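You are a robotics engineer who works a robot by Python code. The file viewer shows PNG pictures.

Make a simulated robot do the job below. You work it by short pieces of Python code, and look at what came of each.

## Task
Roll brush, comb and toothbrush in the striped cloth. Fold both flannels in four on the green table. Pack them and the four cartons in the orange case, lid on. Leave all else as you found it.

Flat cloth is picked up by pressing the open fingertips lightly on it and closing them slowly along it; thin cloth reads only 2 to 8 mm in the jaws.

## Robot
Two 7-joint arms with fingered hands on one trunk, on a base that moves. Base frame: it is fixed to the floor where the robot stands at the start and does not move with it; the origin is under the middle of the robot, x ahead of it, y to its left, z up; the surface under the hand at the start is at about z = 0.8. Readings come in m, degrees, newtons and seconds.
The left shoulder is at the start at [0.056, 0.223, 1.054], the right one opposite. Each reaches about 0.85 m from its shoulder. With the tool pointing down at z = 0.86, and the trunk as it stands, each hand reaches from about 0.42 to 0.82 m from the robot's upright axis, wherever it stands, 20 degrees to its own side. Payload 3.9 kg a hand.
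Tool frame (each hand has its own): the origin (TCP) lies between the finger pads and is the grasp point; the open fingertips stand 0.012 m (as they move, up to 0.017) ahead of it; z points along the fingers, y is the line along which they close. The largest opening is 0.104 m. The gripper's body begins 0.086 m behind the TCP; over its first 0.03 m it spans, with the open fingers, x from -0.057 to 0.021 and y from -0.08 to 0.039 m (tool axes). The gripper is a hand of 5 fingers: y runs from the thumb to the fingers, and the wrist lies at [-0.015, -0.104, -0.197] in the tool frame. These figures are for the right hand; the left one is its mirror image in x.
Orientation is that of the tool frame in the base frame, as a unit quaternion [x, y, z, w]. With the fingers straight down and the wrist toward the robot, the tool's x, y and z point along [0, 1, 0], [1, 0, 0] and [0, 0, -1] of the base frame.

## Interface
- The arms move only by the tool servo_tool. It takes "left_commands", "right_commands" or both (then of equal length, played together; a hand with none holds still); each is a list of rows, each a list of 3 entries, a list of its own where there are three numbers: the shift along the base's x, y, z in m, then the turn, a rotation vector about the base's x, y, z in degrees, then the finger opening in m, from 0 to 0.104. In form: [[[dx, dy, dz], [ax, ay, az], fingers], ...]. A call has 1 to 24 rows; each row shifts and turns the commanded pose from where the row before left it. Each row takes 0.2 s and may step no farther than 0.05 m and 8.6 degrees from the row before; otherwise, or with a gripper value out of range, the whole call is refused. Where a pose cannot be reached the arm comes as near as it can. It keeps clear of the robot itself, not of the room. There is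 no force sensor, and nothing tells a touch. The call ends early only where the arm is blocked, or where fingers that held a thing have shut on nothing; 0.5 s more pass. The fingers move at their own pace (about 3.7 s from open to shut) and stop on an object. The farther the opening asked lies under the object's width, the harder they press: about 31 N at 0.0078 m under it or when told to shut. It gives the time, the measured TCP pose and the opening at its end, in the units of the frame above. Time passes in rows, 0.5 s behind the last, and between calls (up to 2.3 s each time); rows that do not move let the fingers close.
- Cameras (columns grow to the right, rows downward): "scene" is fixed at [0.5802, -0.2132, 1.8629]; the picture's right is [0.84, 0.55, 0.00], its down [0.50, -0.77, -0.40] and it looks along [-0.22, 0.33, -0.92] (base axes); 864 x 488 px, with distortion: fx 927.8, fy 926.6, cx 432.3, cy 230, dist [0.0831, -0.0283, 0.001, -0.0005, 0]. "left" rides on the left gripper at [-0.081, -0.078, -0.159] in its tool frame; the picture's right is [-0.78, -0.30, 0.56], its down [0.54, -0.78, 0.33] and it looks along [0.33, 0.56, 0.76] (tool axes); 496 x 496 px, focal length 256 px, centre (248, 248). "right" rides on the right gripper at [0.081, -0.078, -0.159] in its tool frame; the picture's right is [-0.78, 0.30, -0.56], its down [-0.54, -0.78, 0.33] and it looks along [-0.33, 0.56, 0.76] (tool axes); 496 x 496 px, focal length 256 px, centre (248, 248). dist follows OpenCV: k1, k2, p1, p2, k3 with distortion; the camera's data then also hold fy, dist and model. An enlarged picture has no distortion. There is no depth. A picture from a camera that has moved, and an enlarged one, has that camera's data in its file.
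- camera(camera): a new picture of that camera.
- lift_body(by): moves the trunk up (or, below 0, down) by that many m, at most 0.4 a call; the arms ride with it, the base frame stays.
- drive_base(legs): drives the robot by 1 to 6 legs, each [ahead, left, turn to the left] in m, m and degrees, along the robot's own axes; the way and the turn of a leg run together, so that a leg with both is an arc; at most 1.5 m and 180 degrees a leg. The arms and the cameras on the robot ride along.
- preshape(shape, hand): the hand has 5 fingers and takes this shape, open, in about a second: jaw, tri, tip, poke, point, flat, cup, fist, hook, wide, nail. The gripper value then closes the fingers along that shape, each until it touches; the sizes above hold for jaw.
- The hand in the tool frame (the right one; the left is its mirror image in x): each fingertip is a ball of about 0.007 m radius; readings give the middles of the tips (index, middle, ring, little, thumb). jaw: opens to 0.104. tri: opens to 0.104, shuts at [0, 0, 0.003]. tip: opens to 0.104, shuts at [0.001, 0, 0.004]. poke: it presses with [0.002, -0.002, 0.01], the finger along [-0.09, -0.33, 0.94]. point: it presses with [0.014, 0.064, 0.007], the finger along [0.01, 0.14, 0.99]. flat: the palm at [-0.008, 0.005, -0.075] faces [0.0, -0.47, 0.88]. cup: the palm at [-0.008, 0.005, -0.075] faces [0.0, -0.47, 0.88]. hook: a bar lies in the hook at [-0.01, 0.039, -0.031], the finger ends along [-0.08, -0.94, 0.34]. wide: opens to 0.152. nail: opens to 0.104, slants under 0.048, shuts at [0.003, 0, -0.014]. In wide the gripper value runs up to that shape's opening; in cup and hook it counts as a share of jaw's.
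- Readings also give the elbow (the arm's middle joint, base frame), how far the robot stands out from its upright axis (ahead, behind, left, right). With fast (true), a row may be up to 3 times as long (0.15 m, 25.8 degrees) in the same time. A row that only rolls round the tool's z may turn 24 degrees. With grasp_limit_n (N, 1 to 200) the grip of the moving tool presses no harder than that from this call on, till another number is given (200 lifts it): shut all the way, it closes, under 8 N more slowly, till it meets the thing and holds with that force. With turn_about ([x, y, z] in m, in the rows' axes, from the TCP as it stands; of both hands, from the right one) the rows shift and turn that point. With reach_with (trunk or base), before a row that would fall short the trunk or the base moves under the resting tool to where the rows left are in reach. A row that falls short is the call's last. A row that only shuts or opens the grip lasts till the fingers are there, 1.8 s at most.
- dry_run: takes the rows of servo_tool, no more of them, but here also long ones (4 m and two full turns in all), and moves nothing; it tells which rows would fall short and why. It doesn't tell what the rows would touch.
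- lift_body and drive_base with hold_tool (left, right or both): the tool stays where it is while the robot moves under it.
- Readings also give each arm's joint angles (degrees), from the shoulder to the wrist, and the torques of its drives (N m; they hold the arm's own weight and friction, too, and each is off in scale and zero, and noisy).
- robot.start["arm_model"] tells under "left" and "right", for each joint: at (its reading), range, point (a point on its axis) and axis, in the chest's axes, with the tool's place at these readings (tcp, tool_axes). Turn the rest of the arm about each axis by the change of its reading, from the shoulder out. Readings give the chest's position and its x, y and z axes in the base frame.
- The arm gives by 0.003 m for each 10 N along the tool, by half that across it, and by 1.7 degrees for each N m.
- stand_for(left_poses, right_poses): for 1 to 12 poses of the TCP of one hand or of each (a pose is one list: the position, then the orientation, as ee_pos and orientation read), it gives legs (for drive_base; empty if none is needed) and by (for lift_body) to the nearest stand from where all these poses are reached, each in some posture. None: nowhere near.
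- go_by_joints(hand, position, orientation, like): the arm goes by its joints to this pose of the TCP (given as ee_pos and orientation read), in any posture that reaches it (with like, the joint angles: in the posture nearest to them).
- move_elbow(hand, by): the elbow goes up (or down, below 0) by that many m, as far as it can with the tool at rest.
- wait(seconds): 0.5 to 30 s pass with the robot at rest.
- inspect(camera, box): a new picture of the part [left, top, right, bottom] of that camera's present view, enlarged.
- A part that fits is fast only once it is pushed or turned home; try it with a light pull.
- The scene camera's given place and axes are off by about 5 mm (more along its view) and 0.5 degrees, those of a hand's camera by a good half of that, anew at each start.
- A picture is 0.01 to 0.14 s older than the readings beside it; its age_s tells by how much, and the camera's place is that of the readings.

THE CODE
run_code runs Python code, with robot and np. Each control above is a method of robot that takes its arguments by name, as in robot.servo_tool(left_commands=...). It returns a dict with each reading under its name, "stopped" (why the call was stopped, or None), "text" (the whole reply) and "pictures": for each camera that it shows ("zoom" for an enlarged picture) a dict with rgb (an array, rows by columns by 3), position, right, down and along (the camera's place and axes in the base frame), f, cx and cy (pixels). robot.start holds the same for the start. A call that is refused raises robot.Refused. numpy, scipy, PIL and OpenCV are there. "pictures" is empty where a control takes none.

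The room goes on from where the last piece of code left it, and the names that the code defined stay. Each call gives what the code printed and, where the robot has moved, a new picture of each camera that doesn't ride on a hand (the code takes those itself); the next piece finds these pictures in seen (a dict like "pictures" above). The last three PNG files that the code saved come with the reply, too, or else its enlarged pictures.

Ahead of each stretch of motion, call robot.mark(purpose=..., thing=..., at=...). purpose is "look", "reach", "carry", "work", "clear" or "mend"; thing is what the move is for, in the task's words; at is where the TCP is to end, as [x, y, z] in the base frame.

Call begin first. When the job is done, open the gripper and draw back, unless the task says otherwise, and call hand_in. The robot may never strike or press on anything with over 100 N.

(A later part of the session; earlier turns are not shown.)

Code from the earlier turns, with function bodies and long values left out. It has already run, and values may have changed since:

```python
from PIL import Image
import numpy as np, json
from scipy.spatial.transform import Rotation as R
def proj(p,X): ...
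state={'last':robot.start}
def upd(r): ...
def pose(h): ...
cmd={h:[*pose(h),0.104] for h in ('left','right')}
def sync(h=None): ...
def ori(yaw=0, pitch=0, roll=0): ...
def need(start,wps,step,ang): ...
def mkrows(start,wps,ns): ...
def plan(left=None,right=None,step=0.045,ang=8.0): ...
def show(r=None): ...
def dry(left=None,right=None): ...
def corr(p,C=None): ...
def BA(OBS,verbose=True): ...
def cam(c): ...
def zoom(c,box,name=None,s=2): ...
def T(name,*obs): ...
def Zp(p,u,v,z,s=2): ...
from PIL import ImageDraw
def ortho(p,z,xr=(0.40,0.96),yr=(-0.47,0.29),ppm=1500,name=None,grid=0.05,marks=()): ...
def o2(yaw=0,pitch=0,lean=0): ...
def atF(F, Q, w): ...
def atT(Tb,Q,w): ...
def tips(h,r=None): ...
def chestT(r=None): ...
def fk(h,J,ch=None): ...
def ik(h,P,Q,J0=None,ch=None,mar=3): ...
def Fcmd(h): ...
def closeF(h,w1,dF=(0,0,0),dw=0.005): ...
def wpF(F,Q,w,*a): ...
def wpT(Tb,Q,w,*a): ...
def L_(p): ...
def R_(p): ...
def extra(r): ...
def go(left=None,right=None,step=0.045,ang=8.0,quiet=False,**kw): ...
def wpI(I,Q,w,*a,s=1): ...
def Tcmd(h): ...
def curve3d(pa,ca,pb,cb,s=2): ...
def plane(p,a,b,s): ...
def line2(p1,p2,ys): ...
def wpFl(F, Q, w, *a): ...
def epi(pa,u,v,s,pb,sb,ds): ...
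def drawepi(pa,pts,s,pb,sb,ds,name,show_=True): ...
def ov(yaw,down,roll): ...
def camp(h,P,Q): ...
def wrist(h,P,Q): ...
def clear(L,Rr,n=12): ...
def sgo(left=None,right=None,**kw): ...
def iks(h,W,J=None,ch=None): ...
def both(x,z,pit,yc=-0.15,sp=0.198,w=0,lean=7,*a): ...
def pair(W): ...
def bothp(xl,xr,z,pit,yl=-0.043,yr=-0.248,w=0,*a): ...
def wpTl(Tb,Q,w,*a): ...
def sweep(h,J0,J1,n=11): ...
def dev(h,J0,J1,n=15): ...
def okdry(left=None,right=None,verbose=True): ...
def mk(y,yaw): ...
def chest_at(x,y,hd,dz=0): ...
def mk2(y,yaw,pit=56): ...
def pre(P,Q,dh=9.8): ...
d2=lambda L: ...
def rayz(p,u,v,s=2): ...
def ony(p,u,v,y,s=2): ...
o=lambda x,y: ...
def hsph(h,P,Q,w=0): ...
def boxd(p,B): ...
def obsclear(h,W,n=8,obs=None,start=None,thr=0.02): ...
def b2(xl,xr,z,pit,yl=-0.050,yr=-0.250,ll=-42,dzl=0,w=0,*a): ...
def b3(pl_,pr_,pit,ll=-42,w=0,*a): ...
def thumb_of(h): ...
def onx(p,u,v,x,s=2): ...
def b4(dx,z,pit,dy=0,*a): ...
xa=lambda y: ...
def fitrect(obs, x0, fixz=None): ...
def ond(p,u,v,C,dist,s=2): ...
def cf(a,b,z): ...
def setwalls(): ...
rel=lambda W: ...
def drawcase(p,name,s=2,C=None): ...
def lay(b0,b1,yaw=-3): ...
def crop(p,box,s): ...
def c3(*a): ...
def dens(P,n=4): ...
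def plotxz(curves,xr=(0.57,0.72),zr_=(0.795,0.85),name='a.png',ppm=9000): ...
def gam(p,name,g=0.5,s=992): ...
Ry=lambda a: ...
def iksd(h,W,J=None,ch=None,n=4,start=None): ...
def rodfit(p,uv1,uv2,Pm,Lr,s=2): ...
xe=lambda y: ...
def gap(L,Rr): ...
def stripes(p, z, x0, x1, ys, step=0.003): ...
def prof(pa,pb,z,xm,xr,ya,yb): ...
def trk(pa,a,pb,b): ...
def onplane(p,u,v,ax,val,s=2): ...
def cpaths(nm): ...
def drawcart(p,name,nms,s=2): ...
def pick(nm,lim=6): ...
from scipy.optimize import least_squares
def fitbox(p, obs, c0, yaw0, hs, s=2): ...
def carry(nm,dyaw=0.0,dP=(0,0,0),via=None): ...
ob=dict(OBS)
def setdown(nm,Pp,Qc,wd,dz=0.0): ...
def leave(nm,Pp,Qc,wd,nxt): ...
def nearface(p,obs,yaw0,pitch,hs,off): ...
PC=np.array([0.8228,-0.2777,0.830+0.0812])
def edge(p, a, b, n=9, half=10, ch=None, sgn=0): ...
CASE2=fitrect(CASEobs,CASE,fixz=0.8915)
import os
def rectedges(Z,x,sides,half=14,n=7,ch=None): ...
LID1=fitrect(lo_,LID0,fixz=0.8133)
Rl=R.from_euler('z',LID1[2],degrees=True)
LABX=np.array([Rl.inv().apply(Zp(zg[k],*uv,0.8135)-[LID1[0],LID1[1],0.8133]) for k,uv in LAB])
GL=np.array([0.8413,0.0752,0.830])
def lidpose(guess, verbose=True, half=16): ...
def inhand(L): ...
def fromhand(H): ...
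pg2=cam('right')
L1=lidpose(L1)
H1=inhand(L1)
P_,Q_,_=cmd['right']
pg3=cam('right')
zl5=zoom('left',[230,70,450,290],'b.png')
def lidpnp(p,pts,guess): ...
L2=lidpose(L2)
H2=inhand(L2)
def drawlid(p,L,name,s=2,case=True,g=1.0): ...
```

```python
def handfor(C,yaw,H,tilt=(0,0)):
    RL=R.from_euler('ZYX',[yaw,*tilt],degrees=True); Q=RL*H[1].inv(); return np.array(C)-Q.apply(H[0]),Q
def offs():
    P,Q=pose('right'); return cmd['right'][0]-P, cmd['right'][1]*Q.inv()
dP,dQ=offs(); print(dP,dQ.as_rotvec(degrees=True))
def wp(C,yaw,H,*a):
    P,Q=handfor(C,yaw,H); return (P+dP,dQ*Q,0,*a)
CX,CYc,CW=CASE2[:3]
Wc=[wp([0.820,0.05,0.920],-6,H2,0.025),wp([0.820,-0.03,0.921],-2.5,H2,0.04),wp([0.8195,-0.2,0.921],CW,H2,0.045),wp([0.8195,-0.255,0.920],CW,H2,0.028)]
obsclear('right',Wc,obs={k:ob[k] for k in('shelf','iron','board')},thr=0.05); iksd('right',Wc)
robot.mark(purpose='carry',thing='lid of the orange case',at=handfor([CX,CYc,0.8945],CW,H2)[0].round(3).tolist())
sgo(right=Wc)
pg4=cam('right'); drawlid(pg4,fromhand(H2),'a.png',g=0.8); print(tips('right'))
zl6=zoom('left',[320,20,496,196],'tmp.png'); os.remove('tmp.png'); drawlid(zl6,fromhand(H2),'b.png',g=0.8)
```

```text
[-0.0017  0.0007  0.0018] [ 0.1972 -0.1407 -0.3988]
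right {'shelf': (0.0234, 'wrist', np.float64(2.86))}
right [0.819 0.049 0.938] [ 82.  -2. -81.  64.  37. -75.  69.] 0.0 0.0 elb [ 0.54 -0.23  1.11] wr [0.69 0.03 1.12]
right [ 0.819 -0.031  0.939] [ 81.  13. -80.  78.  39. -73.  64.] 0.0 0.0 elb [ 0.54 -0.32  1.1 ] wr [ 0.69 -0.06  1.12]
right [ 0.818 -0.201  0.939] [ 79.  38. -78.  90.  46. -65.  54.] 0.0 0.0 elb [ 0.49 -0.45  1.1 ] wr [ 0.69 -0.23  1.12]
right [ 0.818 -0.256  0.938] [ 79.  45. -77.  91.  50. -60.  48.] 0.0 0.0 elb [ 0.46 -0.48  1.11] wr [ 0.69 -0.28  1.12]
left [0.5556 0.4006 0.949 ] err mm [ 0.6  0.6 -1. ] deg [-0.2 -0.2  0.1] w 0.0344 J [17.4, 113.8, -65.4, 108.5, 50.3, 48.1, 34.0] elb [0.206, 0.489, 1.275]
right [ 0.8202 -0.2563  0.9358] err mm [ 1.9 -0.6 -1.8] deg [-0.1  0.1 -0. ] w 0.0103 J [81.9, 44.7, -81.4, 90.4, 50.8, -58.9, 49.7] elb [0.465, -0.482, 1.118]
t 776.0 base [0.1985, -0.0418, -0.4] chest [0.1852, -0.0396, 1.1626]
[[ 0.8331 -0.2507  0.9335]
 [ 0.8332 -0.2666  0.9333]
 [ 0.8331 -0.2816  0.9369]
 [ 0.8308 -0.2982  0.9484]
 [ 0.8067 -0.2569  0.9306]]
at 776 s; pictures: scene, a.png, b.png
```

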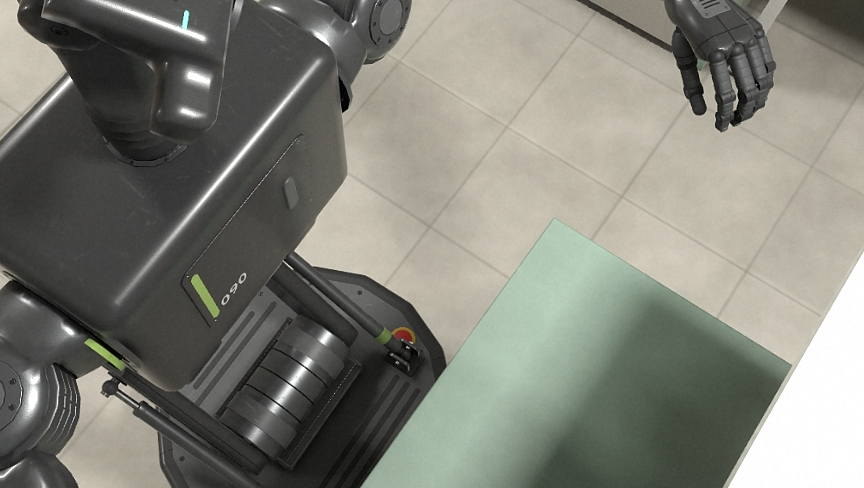

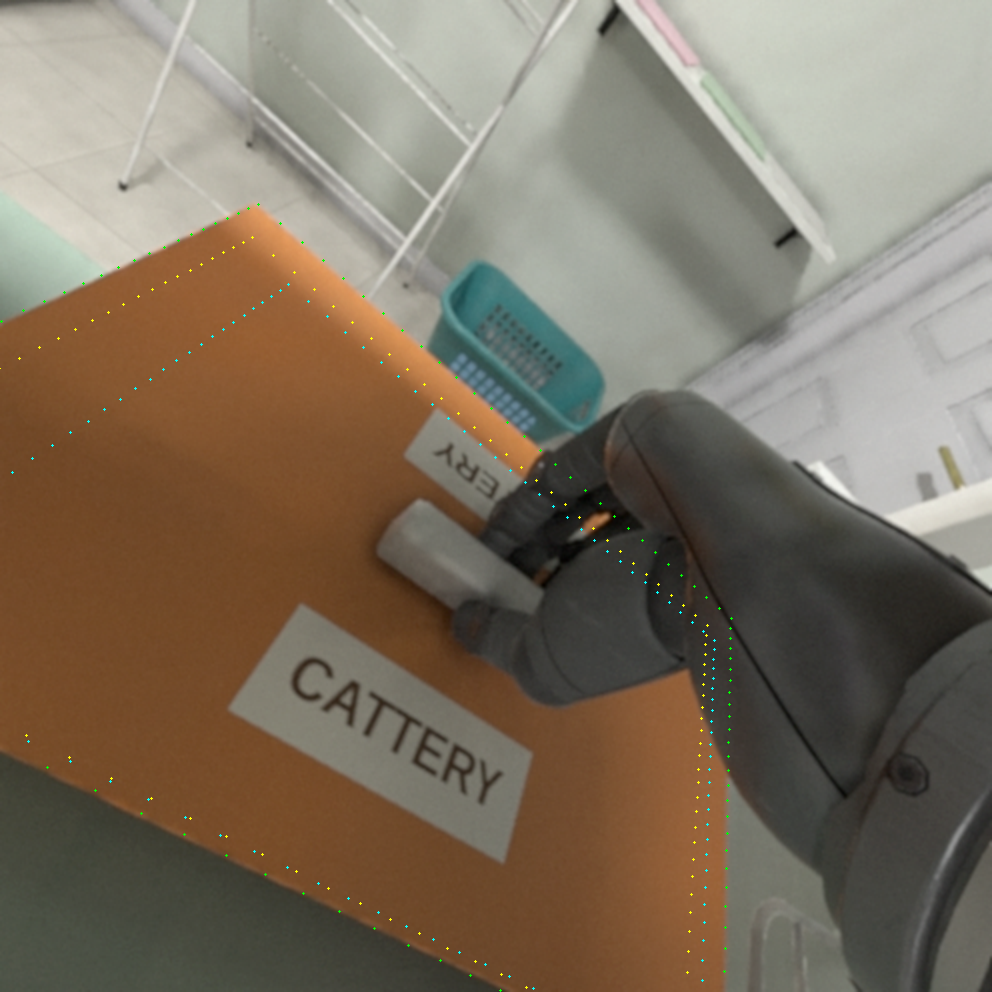

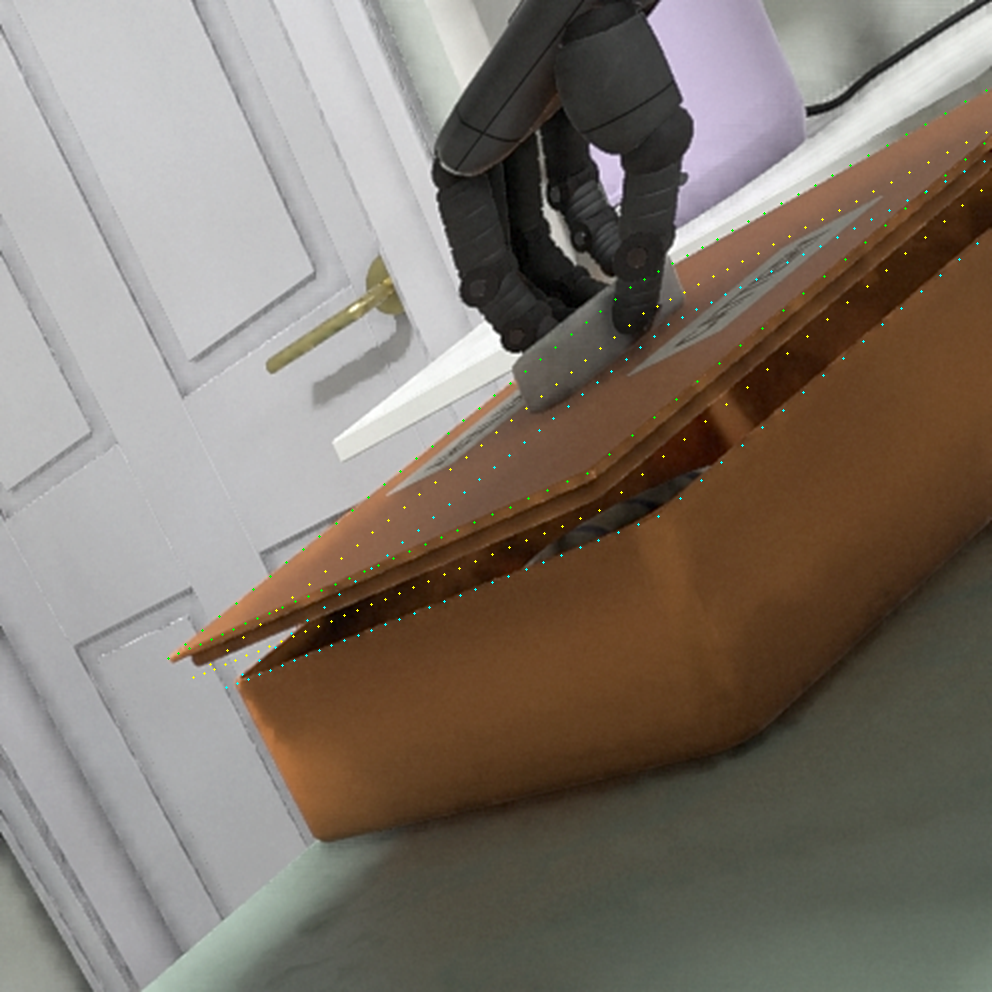

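```python
def lidpose(guess,verbose=True,half=16,det=False):
    Bx={'A':[0,70,190,260],'B':[0,346,150,496],'C':[250,356,390,496],'D':[160,150,300,290],'E':[105,290,280,465]}
    Z={}
    for k,b in Bx.items(): Z[k]=zoom('right',b,'tmp.png')
    os.remove('tmp.png')
    segs=[('A',(0.0,0.1652,0),(0.09,0.1652,0)),('A',(0.0998,0.155,0),(0.0998,0.095,0)),('B',(-0.0998,0.085,0),(-0.0998,0.0,0)),('C',(-0.0998,-0.045,0),(-0.0998,-0.11,0)),('C',(-0.085,-0.1652,0),(-0.03,-0.1652,0)),
      ('D',(0.0998,0.09,0),(0.0998,0.02,0)),('D',(0.042,0.0501,.0002),(0.07,0.0502,.0002)),('D',(0.0383,0.046,.0002),(0.0384,0.02,.0002)),
      ('E',(-0.0372,0.045,.0002),(-0.0372,0.005,.0002)),('E',(-0.0725,0.045,.0002),(-0.0724,-0.046,.0002)),('E',(-0.041,0.0497,.0002),(-0.069,0.0497,.0002)),('E',(-0.043,-0.0509,.0002),(-0.069,-0.0512,.0002))]
    C,Rq=guess
    for it,hf in enumerate((half,10,8)):
        ob_=[]
        for k,a,b in segs:
            q=corr(Z[k]); uv=proj(q,C+Rq.apply(np.linspace(a,b,30)))*2; uv=uv[(uv.min(1)>22)&(uv.max(1)<970)]
            if len(uv)<6: continue
            ob_.append((q,np.array([a,b]),edge(Z[k],uv[0],uv[-1],n=6,half=hf),k))
        def f(x):
            Rr=R.from_rotvec(x[3:])*Rq; out=[]
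            for q,ab,e,_ in ob_:
                uv=proj(q,C+x[:3]+Rr.apply(ab))*2; t=uv[1]-uv[0]; t/=np.linalg.norm(t); out+=list((e-uv[0])@np.array([-t[1],t[0]]))
            return np.array(out)
        r=least_squares(f,np.zeros(6),loss='soft_l1',f_scale=1.5,x_scale=0.001); C=C+r.x[:3]; Rq=R.from_rotvec(r.x[3:])*Rq
    if verbose: print('lid',C.round(4),'zyx',Rq.as_euler('ZYX',degrees=True).round(2),'med res',np.median(np.abs(r.fun)).round(2),'n>3:',(np.abs(r.fun)>3).sum(),'of',len(r.fun))
    if det:
        for o,rr in zip(ob_,r.fun.reshape(-1,6)): print(o[3],o[1][:,:2].tolist(),rr.round(1))
    return C,Rq
L3=lidpose(fromhand(H2),half=22); L3=lidpose(L3,det=True); H3=inhand(L3); print(H3[0])
zl7=zoom('left',[335,95,418,178],'tmp.png'); os.remove('tmp.png'); drawlid(zl7,L3,'a.png',g=0.7)
zl8=zoom('left',[405,45,488,128],'tmp.png'); os.remove('tmp.png'); drawlid(zl8,L3,'b.png',g=0.7)
```

```text
lid [ 0.82   -0.255   0.9199] zyx [-2.18 -0.18  0.13] med res 1.1 n>3: 6 of 66
lid [ 0.82   -0.255   0.9199] zyx [-2.18 -0.18  0.13] med res 1.13 n>3: 6 of 66
A [[0.0, 0.1652], [0.09, 0.1652]] [1.6 1.7 2.  1.8 1.7 1.5]
A [[0.0998, 0.155], [0.0998, 0.095]] [0.3 0.4 0.1 0.1 0.1 0.1]
B [[-0.0998, 0.085], [-0.0998, 0.0]] [7.6 7.4 7.  6.4 5.8 5.2]
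C [[-0.085, -0.1652], [-0.03, -0.1652]] [-0.5 -0.4 -0.3 -0.7 -1.6 -1.6]
D [[0.0998, 0.09], [0.0998, 0.02]] [-0.1 -0.2 -1.1 -1.5 -1.2 -1.4]
D [[0.042, 0.0501], [0.07, 0.0502]] [0.1 0.2 0.2 0.2 0.3 0.2]
D [[0.0383, 0.046], [0.0384, 0.02]] [-0.2 -0.1 -0.   0.2  0.2  0.3]
E [[-0.0372, 0.045], [-0.0372, 0.005]] [-2.6 -2.6 -2.7 -2.7 -2.9 -2.9]
E [[-0.0725, 0.045], [-0.0724, -0.046]] [-2.  -2.  -2.1 -2.1 -2.  -2.3]
E [[-0.041, 0.0497], [-0.069, 0.0497]] [1.6 1.4 1.4 1.1 1.1 0.8]
E [[-0.043, -0.0509], [-0.069, -0.0512]] [-1.  -0.8 -0.5 -0.3 -0.1  0.3]
[ 0.0011 -0.002   0.0158]
at 776 s; pictures: a.png, b.png
```

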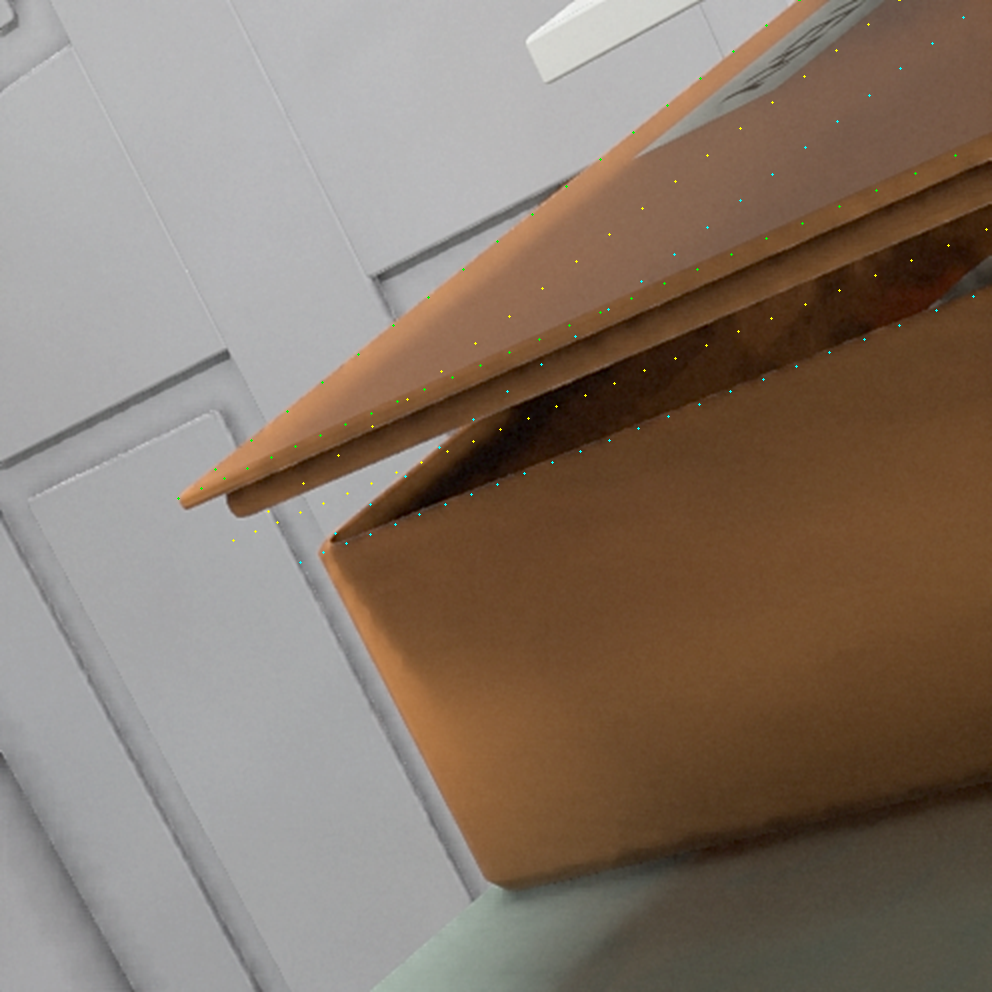

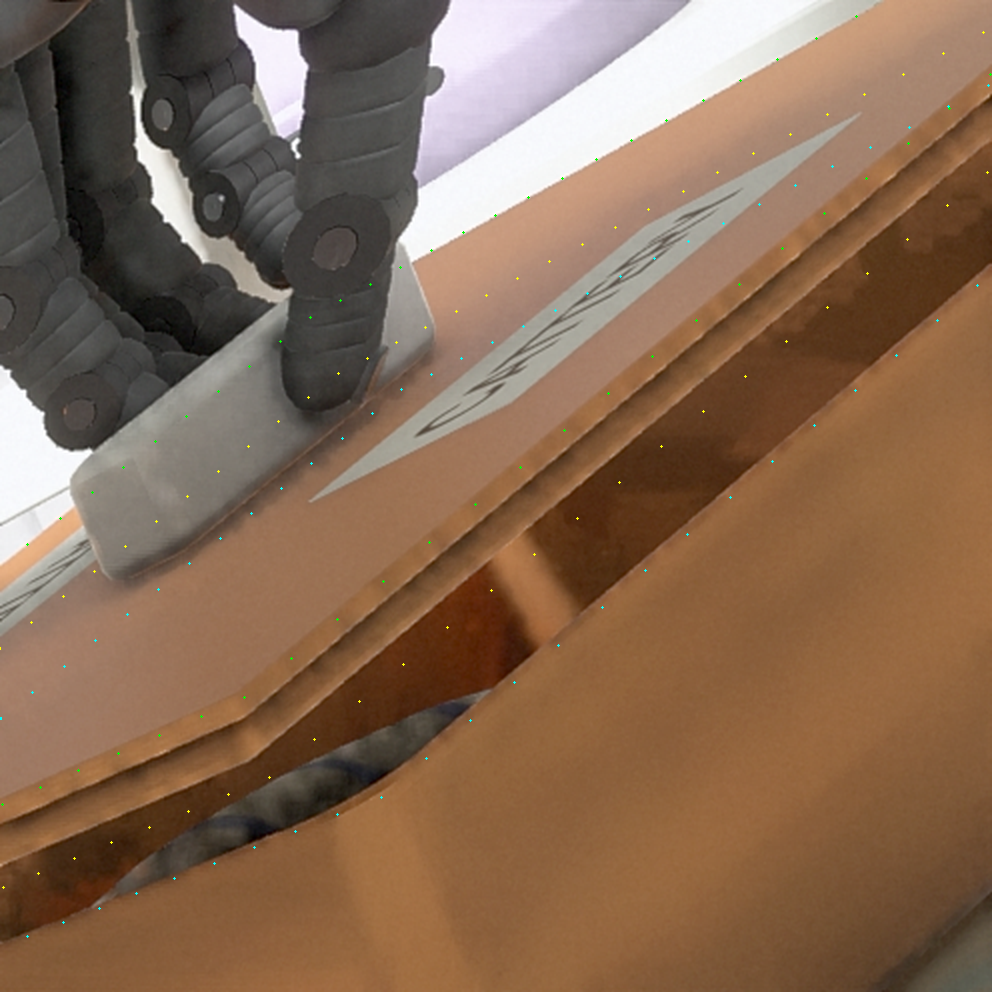

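```python
dP,dQ=offs(); print(dP,dQ.as_rotvec(degrees=True))
go(right=[wp([CX-0.0005,CYc+0.004,0.915],CW,H3,0.012),wp([CX,CYc,0.9075],CW,H3,0.005)])
L4=lidpose(fromhand(H3),half=22); H4=inhand(L4); print(H4[0], 'target',CX,CYc,CW)
zl7=zoom('left',[340,95,423,178],'tmp.png'); os.remove('tmp.png'); drawlid(zl7,L4,'a.png',g=0.7)
zl8=zoom('left',[413,45,496,128],'tmp.png'); os.remove('tmp.png'); drawlid(zl8,L4,'b.png',g=0.7)
print(state['last']['right_joint torques'])
```

```text
[-0.0019  0.0006  0.0018] [ 0.1219 -0.0916  0.0461]
left [0.5556 0.4004 0.9491] err mm [ 0.6  0.4 -0.9] deg [-0.2 -0.2  0.1] w 0.0344 J [17.4, 113.8, -65.4, 108.5, 50.3, 48.1, 34.0] elb [0.206, 0.489, 1.275]
right [ 0.8236 -0.2809  0.9232] err mm [ 2.  -1.4 -2. ] deg [-0.1 -0.   0.1] w 0.0104 J [80.3, 46.8, -81.1, 88.6, 51.7, -55.8, 46.7] elb [0.456, -0.49, 1.113]
t 777.1 base [0.1986, -0.0418, -0.4] chest [0.1852, -0.0399, 1.1626]
lid [ 0.8233 -0.2803  0.9074] zyx [-1.68 -0.21 -0.26] med res 1.03 n>3: 4 of 66
[ 0.0005 -0.0021  0.0157] target 0.8232629108992531 -0.27889141483737523 -2.313535213442872
[17.31, 1.39, 8.12, 1.07, -0.66, 0.83, 0.0]
at 777 s; pictures: scene, a.png, b.png
```

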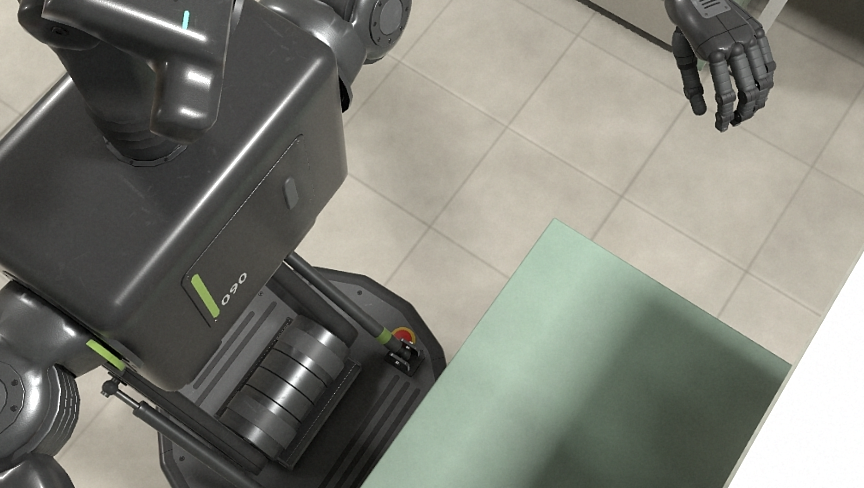

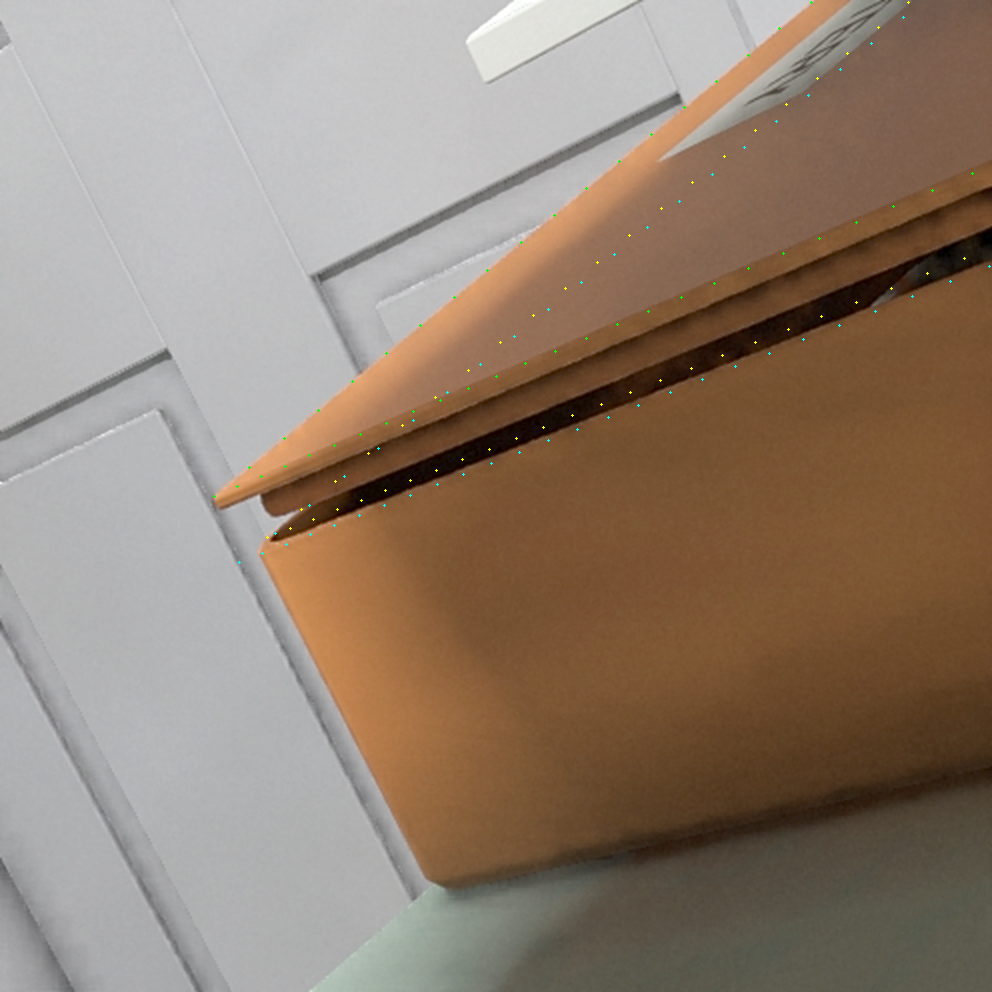

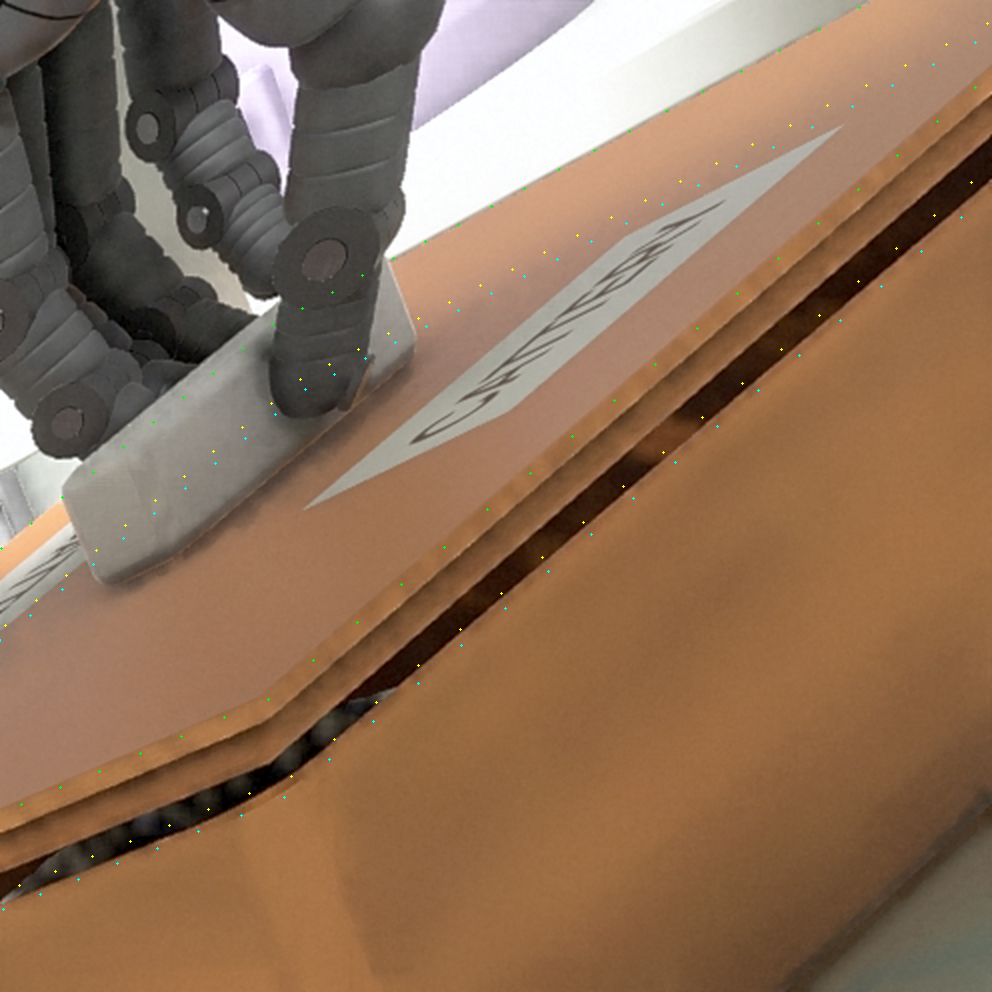

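```python
dP,dQ=offs(); dP[1]=0.0006; print(dP,dQ.as_rotvec(degrees=True))
go(right=[wp([CX,CYc,0.9055],CW,H4,0.005,2),wp([CX,CYc,0.8995],CW,H4,0.002)])
L5=lidpose(fromhand(H4),half=22); H5=inhand(L5); print(H5[0], 'target',CX,CYc,CW)
zl7=zoom('left',[340,95,423,178],'tmp.png'); os.remove('tmp.png'); drawlid(zl7,L5,'a.png',g=0.7)
zl8=zoom('left',[413,45,496,128],'tmp.png'); os.remove('tmp.png'); drawlid(zl8,L5,'b.png',g=0.7)
print(state['last']['right_joint torques'])
```

```text
[-0.002   0.0006  0.002 ] [ 0.0829  0.0123 -0.0855]
left [0.5556 0.4004 0.9491] err mm [ 0.6  0.4 -0.9] deg [-0.2 -0.2  0.1] w 0.0344 J [17.4, 113.8, -65.4, 108.5, 50.3, 48.1, 34.0] elb [0.206, 0.489, 1.275]
right [ 0.8237 -0.2795  0.9157] err mm [ 2.1 -0.5 -1.6] deg [-0.  -0.   0.3] w 0.0103 J [79.5, 46.4, -81.1, 88.2, 51.1, -55.5, 47.6] elb [0.457, -0.489, 1.109]
t 778.4 base [0.1986, -0.0418, -0.4] chest [0.1851, -0.0399, 1.1626]
lid [ 0.8234 -0.2789  0.8998] zyx [-1.73  0.27  0.02] med res 1.02 n>3: 6 of 66
[ 0.0004 -0.0021  0.0158] target 0.8232629108992531 -0.27889141483737523 -2.313535213442872
[17.43, 0.97, 8.36, 0.72, -0.72, 0.95, -0.09]
at 778 s; pictures: scene, a.png, b.png
```

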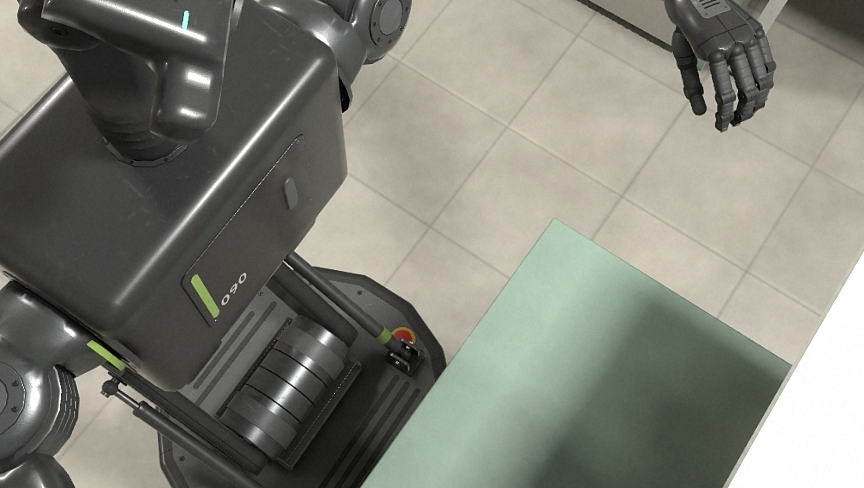

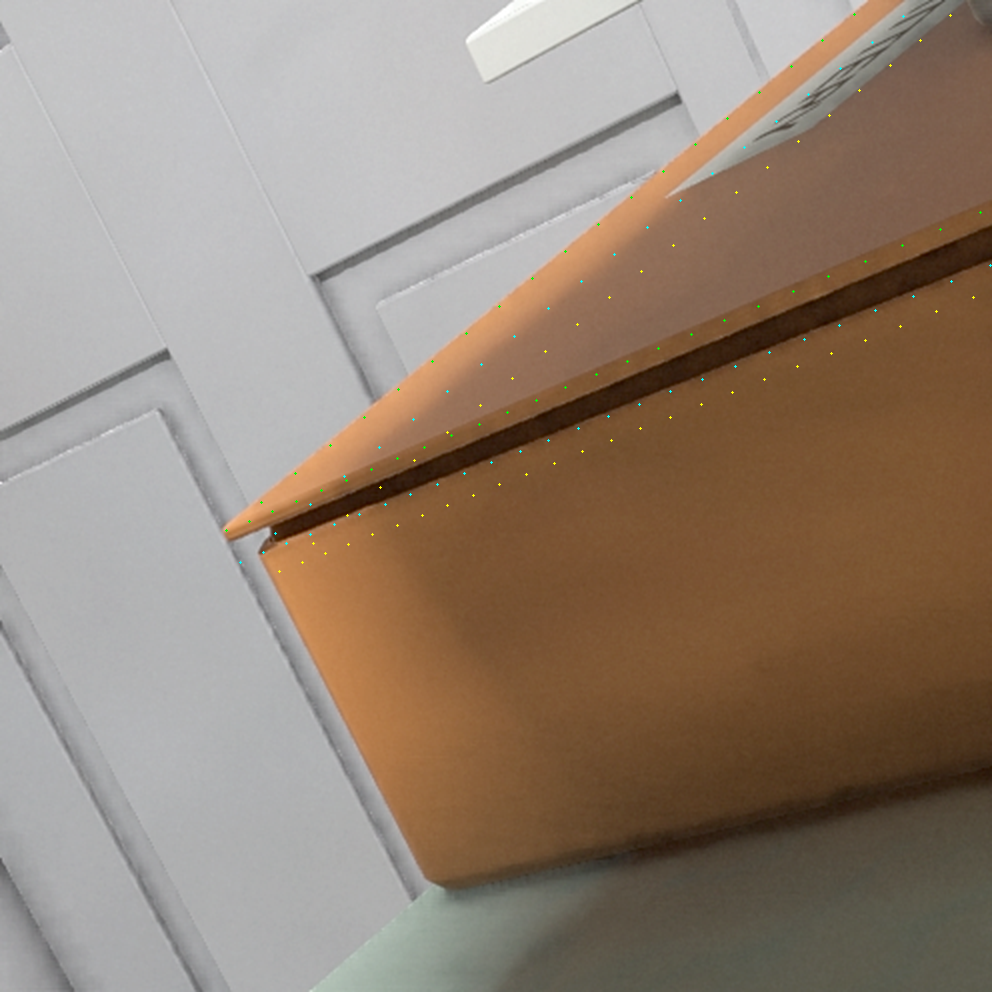

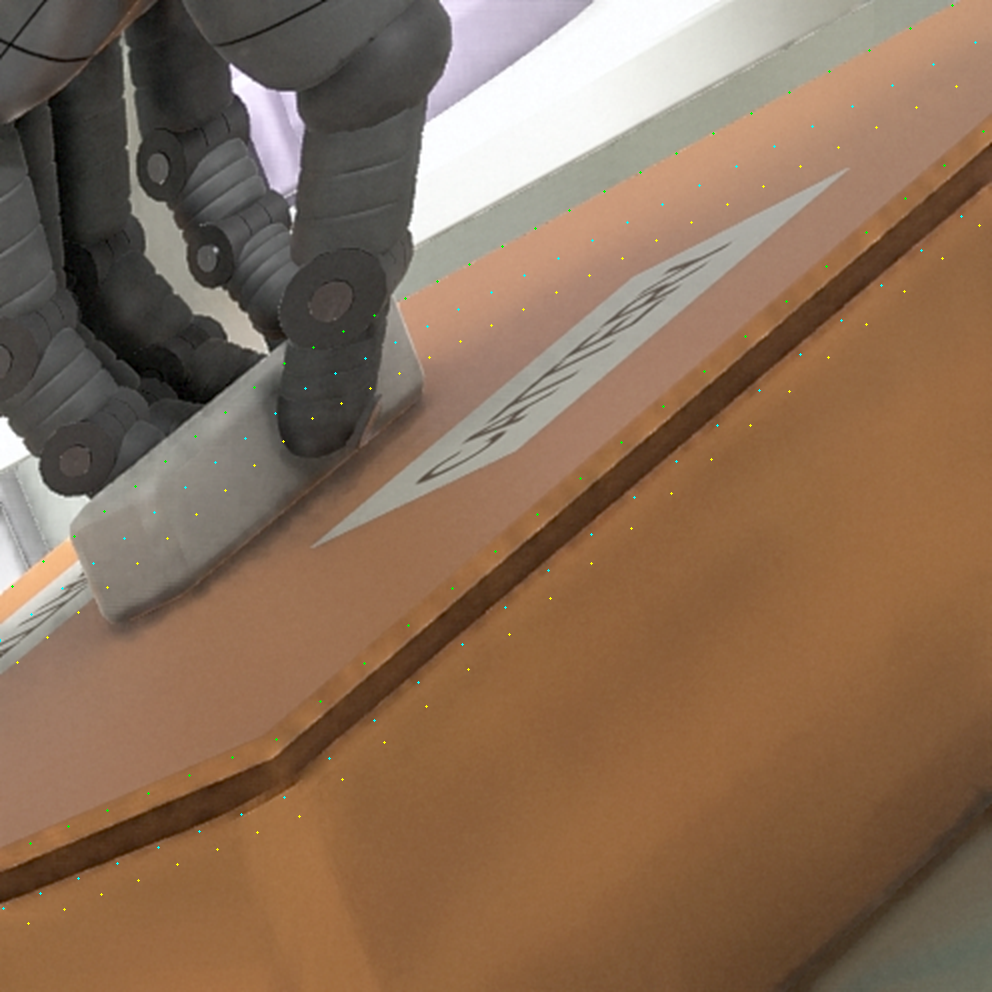

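```python
P_,Q_,_=cmd['right']; Qn=R.from_euler('z',-0.65,degrees=True)*Q_
go(right=[(P_+[0,0,-0.0005],Qn,0,0.005,2),(P_+[0,0,-0.0052],Qn,0,0.0016)])
L6=lidpose(fromhand(H5),half=22); H6=inhand(L6); print(H6[0], 'target',CX,CYc,CW)
def look2(L):
    global zl7,zl8
    zl7=zoom('left',[340,95,423,178],'tmp.png'); os.remove('tmp.png'); drawlid(zl7,L,'a.png',g=0.7)
    zl8=zoom('left',[413,45,496,128],'tmp.png'); os.remove('tmp.png'); drawlid(zl8,L,'b.png',g=0.7)
    print(state['last']['right_joint torques'])
look2(L6)
```

```text
left [0.5555 0.4004 0.9492] err mm [ 0.5  0.4 -0.8] deg [-0.2 -0.2  0.1] w 0.0344 J [17.4, 113.8, -65.4, 108.5, 50.3, 48.1, 34.0] elb [0.206, 0.489, 1.275]
right [ 0.8235 -0.2794  0.9112] err mm [ 1.9 -0.4 -0.9] deg [ 0.  -0.   0.3] w 0.0103 J [79.0, 46.2, -81.2, 88.2, 50.1, -55.5, 48.6] elb [0.457, -0.488, 1.107]
t 779.6 base [0.1986, -0.0418, -0.4] chest [0.185, -0.0398, 1.1626]
lid [ 0.8232 -0.2789  0.8953] zyx [-1.69 -0.16  0.01] med res 1.1 n>3: 6 of 66
[ 0.0003 -0.002   0.0158] target 0.8232629108992531 -0.27889141483737523 -2.313535213442872
[16.01, 1.31, 7.82, 0.87, -0.62, 0.66, 0.03]
at 780 s; pictures: scene, a.png, b.png
```

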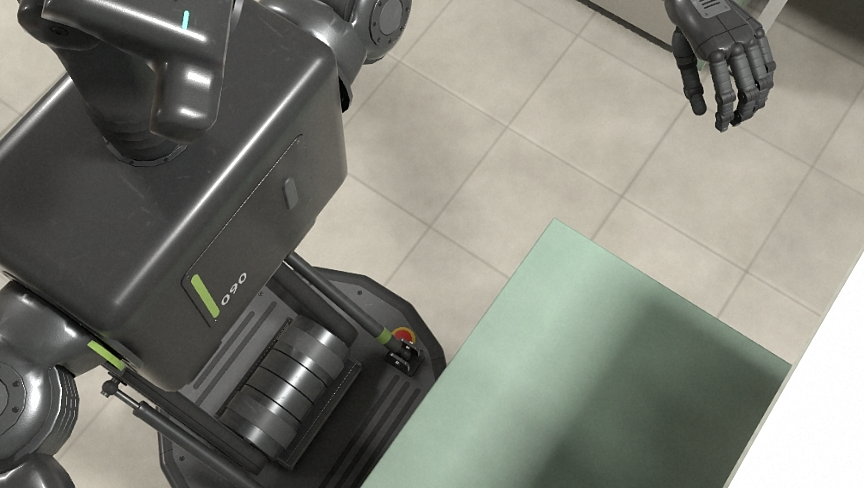

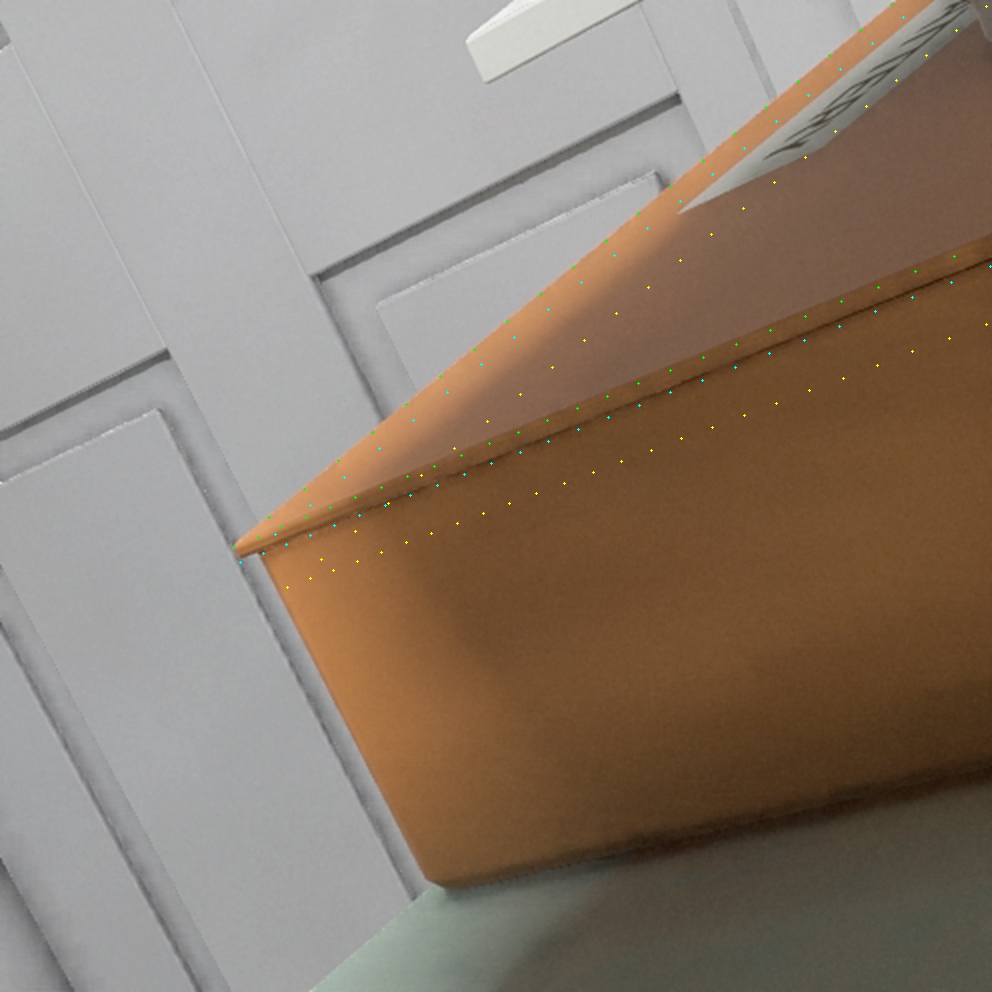

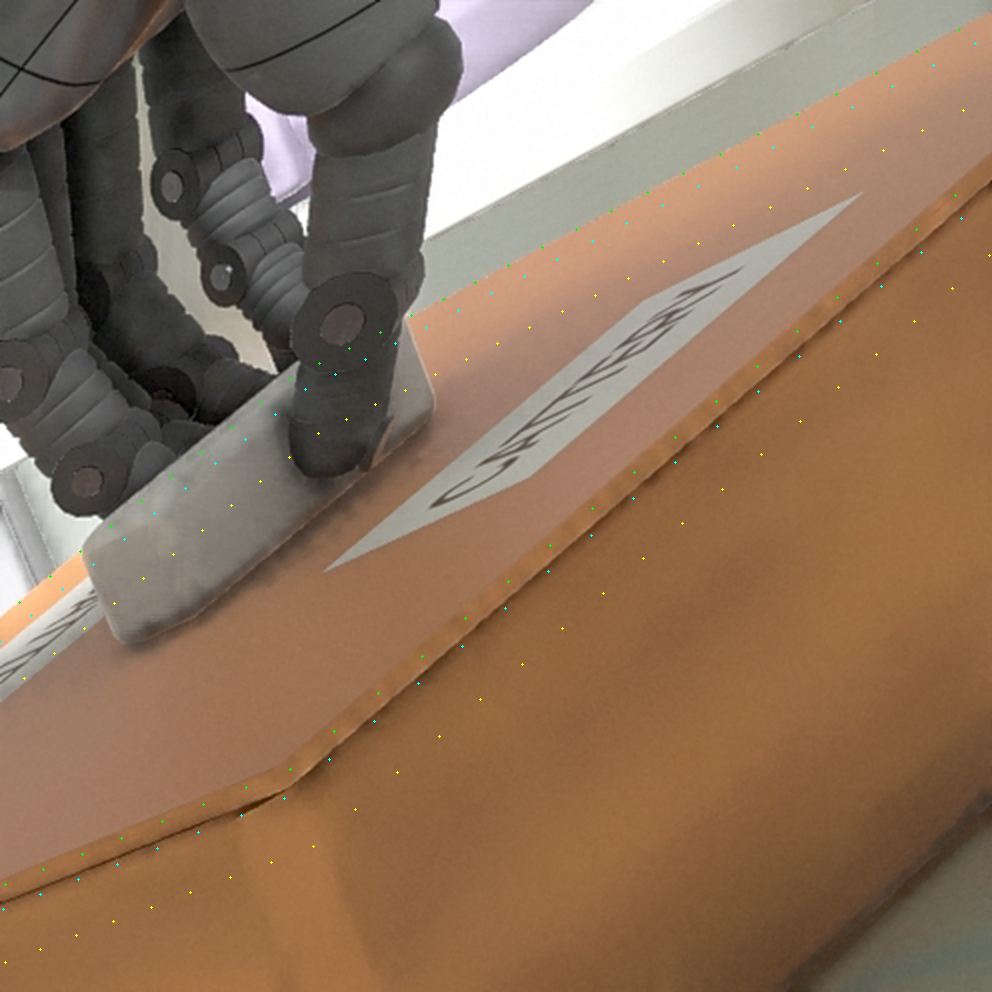

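```python
def jacF(tq0):
    J=np.array(state['last']['right_joint angles'],float); p0,q0,_=fk('right',J,None); A=[]
    for i in range(7):
        d=J.copy(); d[i]+=0.1; A.append((fk('right',d,None)[0]-p0)/np.radians(0.1))
    dt=np.array(state['last']['right_joint torques'])-tq0
    return np.linalg.lstsq(np.array(A),dt,rcond=None)[0].round(1),dt.round(1)
TQ0=np.array([17.37,1.18,8.24,0.9,-0.69,0.89,-0.04])
def zmove(dz,n,hold=0):
    rows=[[[0,0,dz/n],[0,0,0],0.0] for _ in range(n)]+[[[0,0,0],[0,0,0],0.0] for _ in range(hold)]
    r=upd(robot.servo_tool(right_commands=rows)); 
    if r.get('stopped'): print('STOP',r['stopped'],r['text'][:400])
    else: cmd['right'][0]=cmd['right'][0]+[0,0,dz]
    ex=extra(r)
    if ex: print('NOTE',ex)
    show(r); print('force by the arm',jacF(TQ0)); return r
Pseat=cmd['right'][0].copy()
robot.mark(purpose='work',thing='lid of the orange case',at=pose('right')[0].round(3).tolist())
zmove(-0.008,4)
L7=lidpose(L6,half=22); print(inhand(L7)[0]); look2(L7)
```

```text
left [0.5542 0.4007 0.9494] err mm [-0.8  0.7 -0.6] deg [-0.1 -0.2  0.2] w 0.0344 J [17.3, 113.7, -65.4, 108.4, 50.3, 48.1, 34.0] elb [0.206, 0.489, 1.275]
right [ 0.8235 -0.279   0.9105] err mm [ 1.9 -0.   6.4] deg [ 0.  -0.4  0.3] w 0.0103 J [78.6, 46.2, -81.0, 88.0, 49.6, -55.0, 48.7] elb [0.457, -0.488, 1.105]
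t 780.5 base [0.1985, -0.0418, -0.5] chest [0.1834, -0.0394, 1.1627]
force by the arm (array([  2.7,   1.3, -12.7]), array([-7.1, -1. , -4.6, -0.9,  0.8, -0.9, -0.1]))
lid [ 0.8233 -0.2787  0.8954] zyx [-1.69 -0.18  0.  ] med res 1.06 n>3: 4 of 66
[ 0.0001 -0.002   0.015 ]
[10.25, 0.21, 3.67, -0.02, 0.08, 0.02, -0.14]
at 781 s; pictures: scene, a.png, b.png
```

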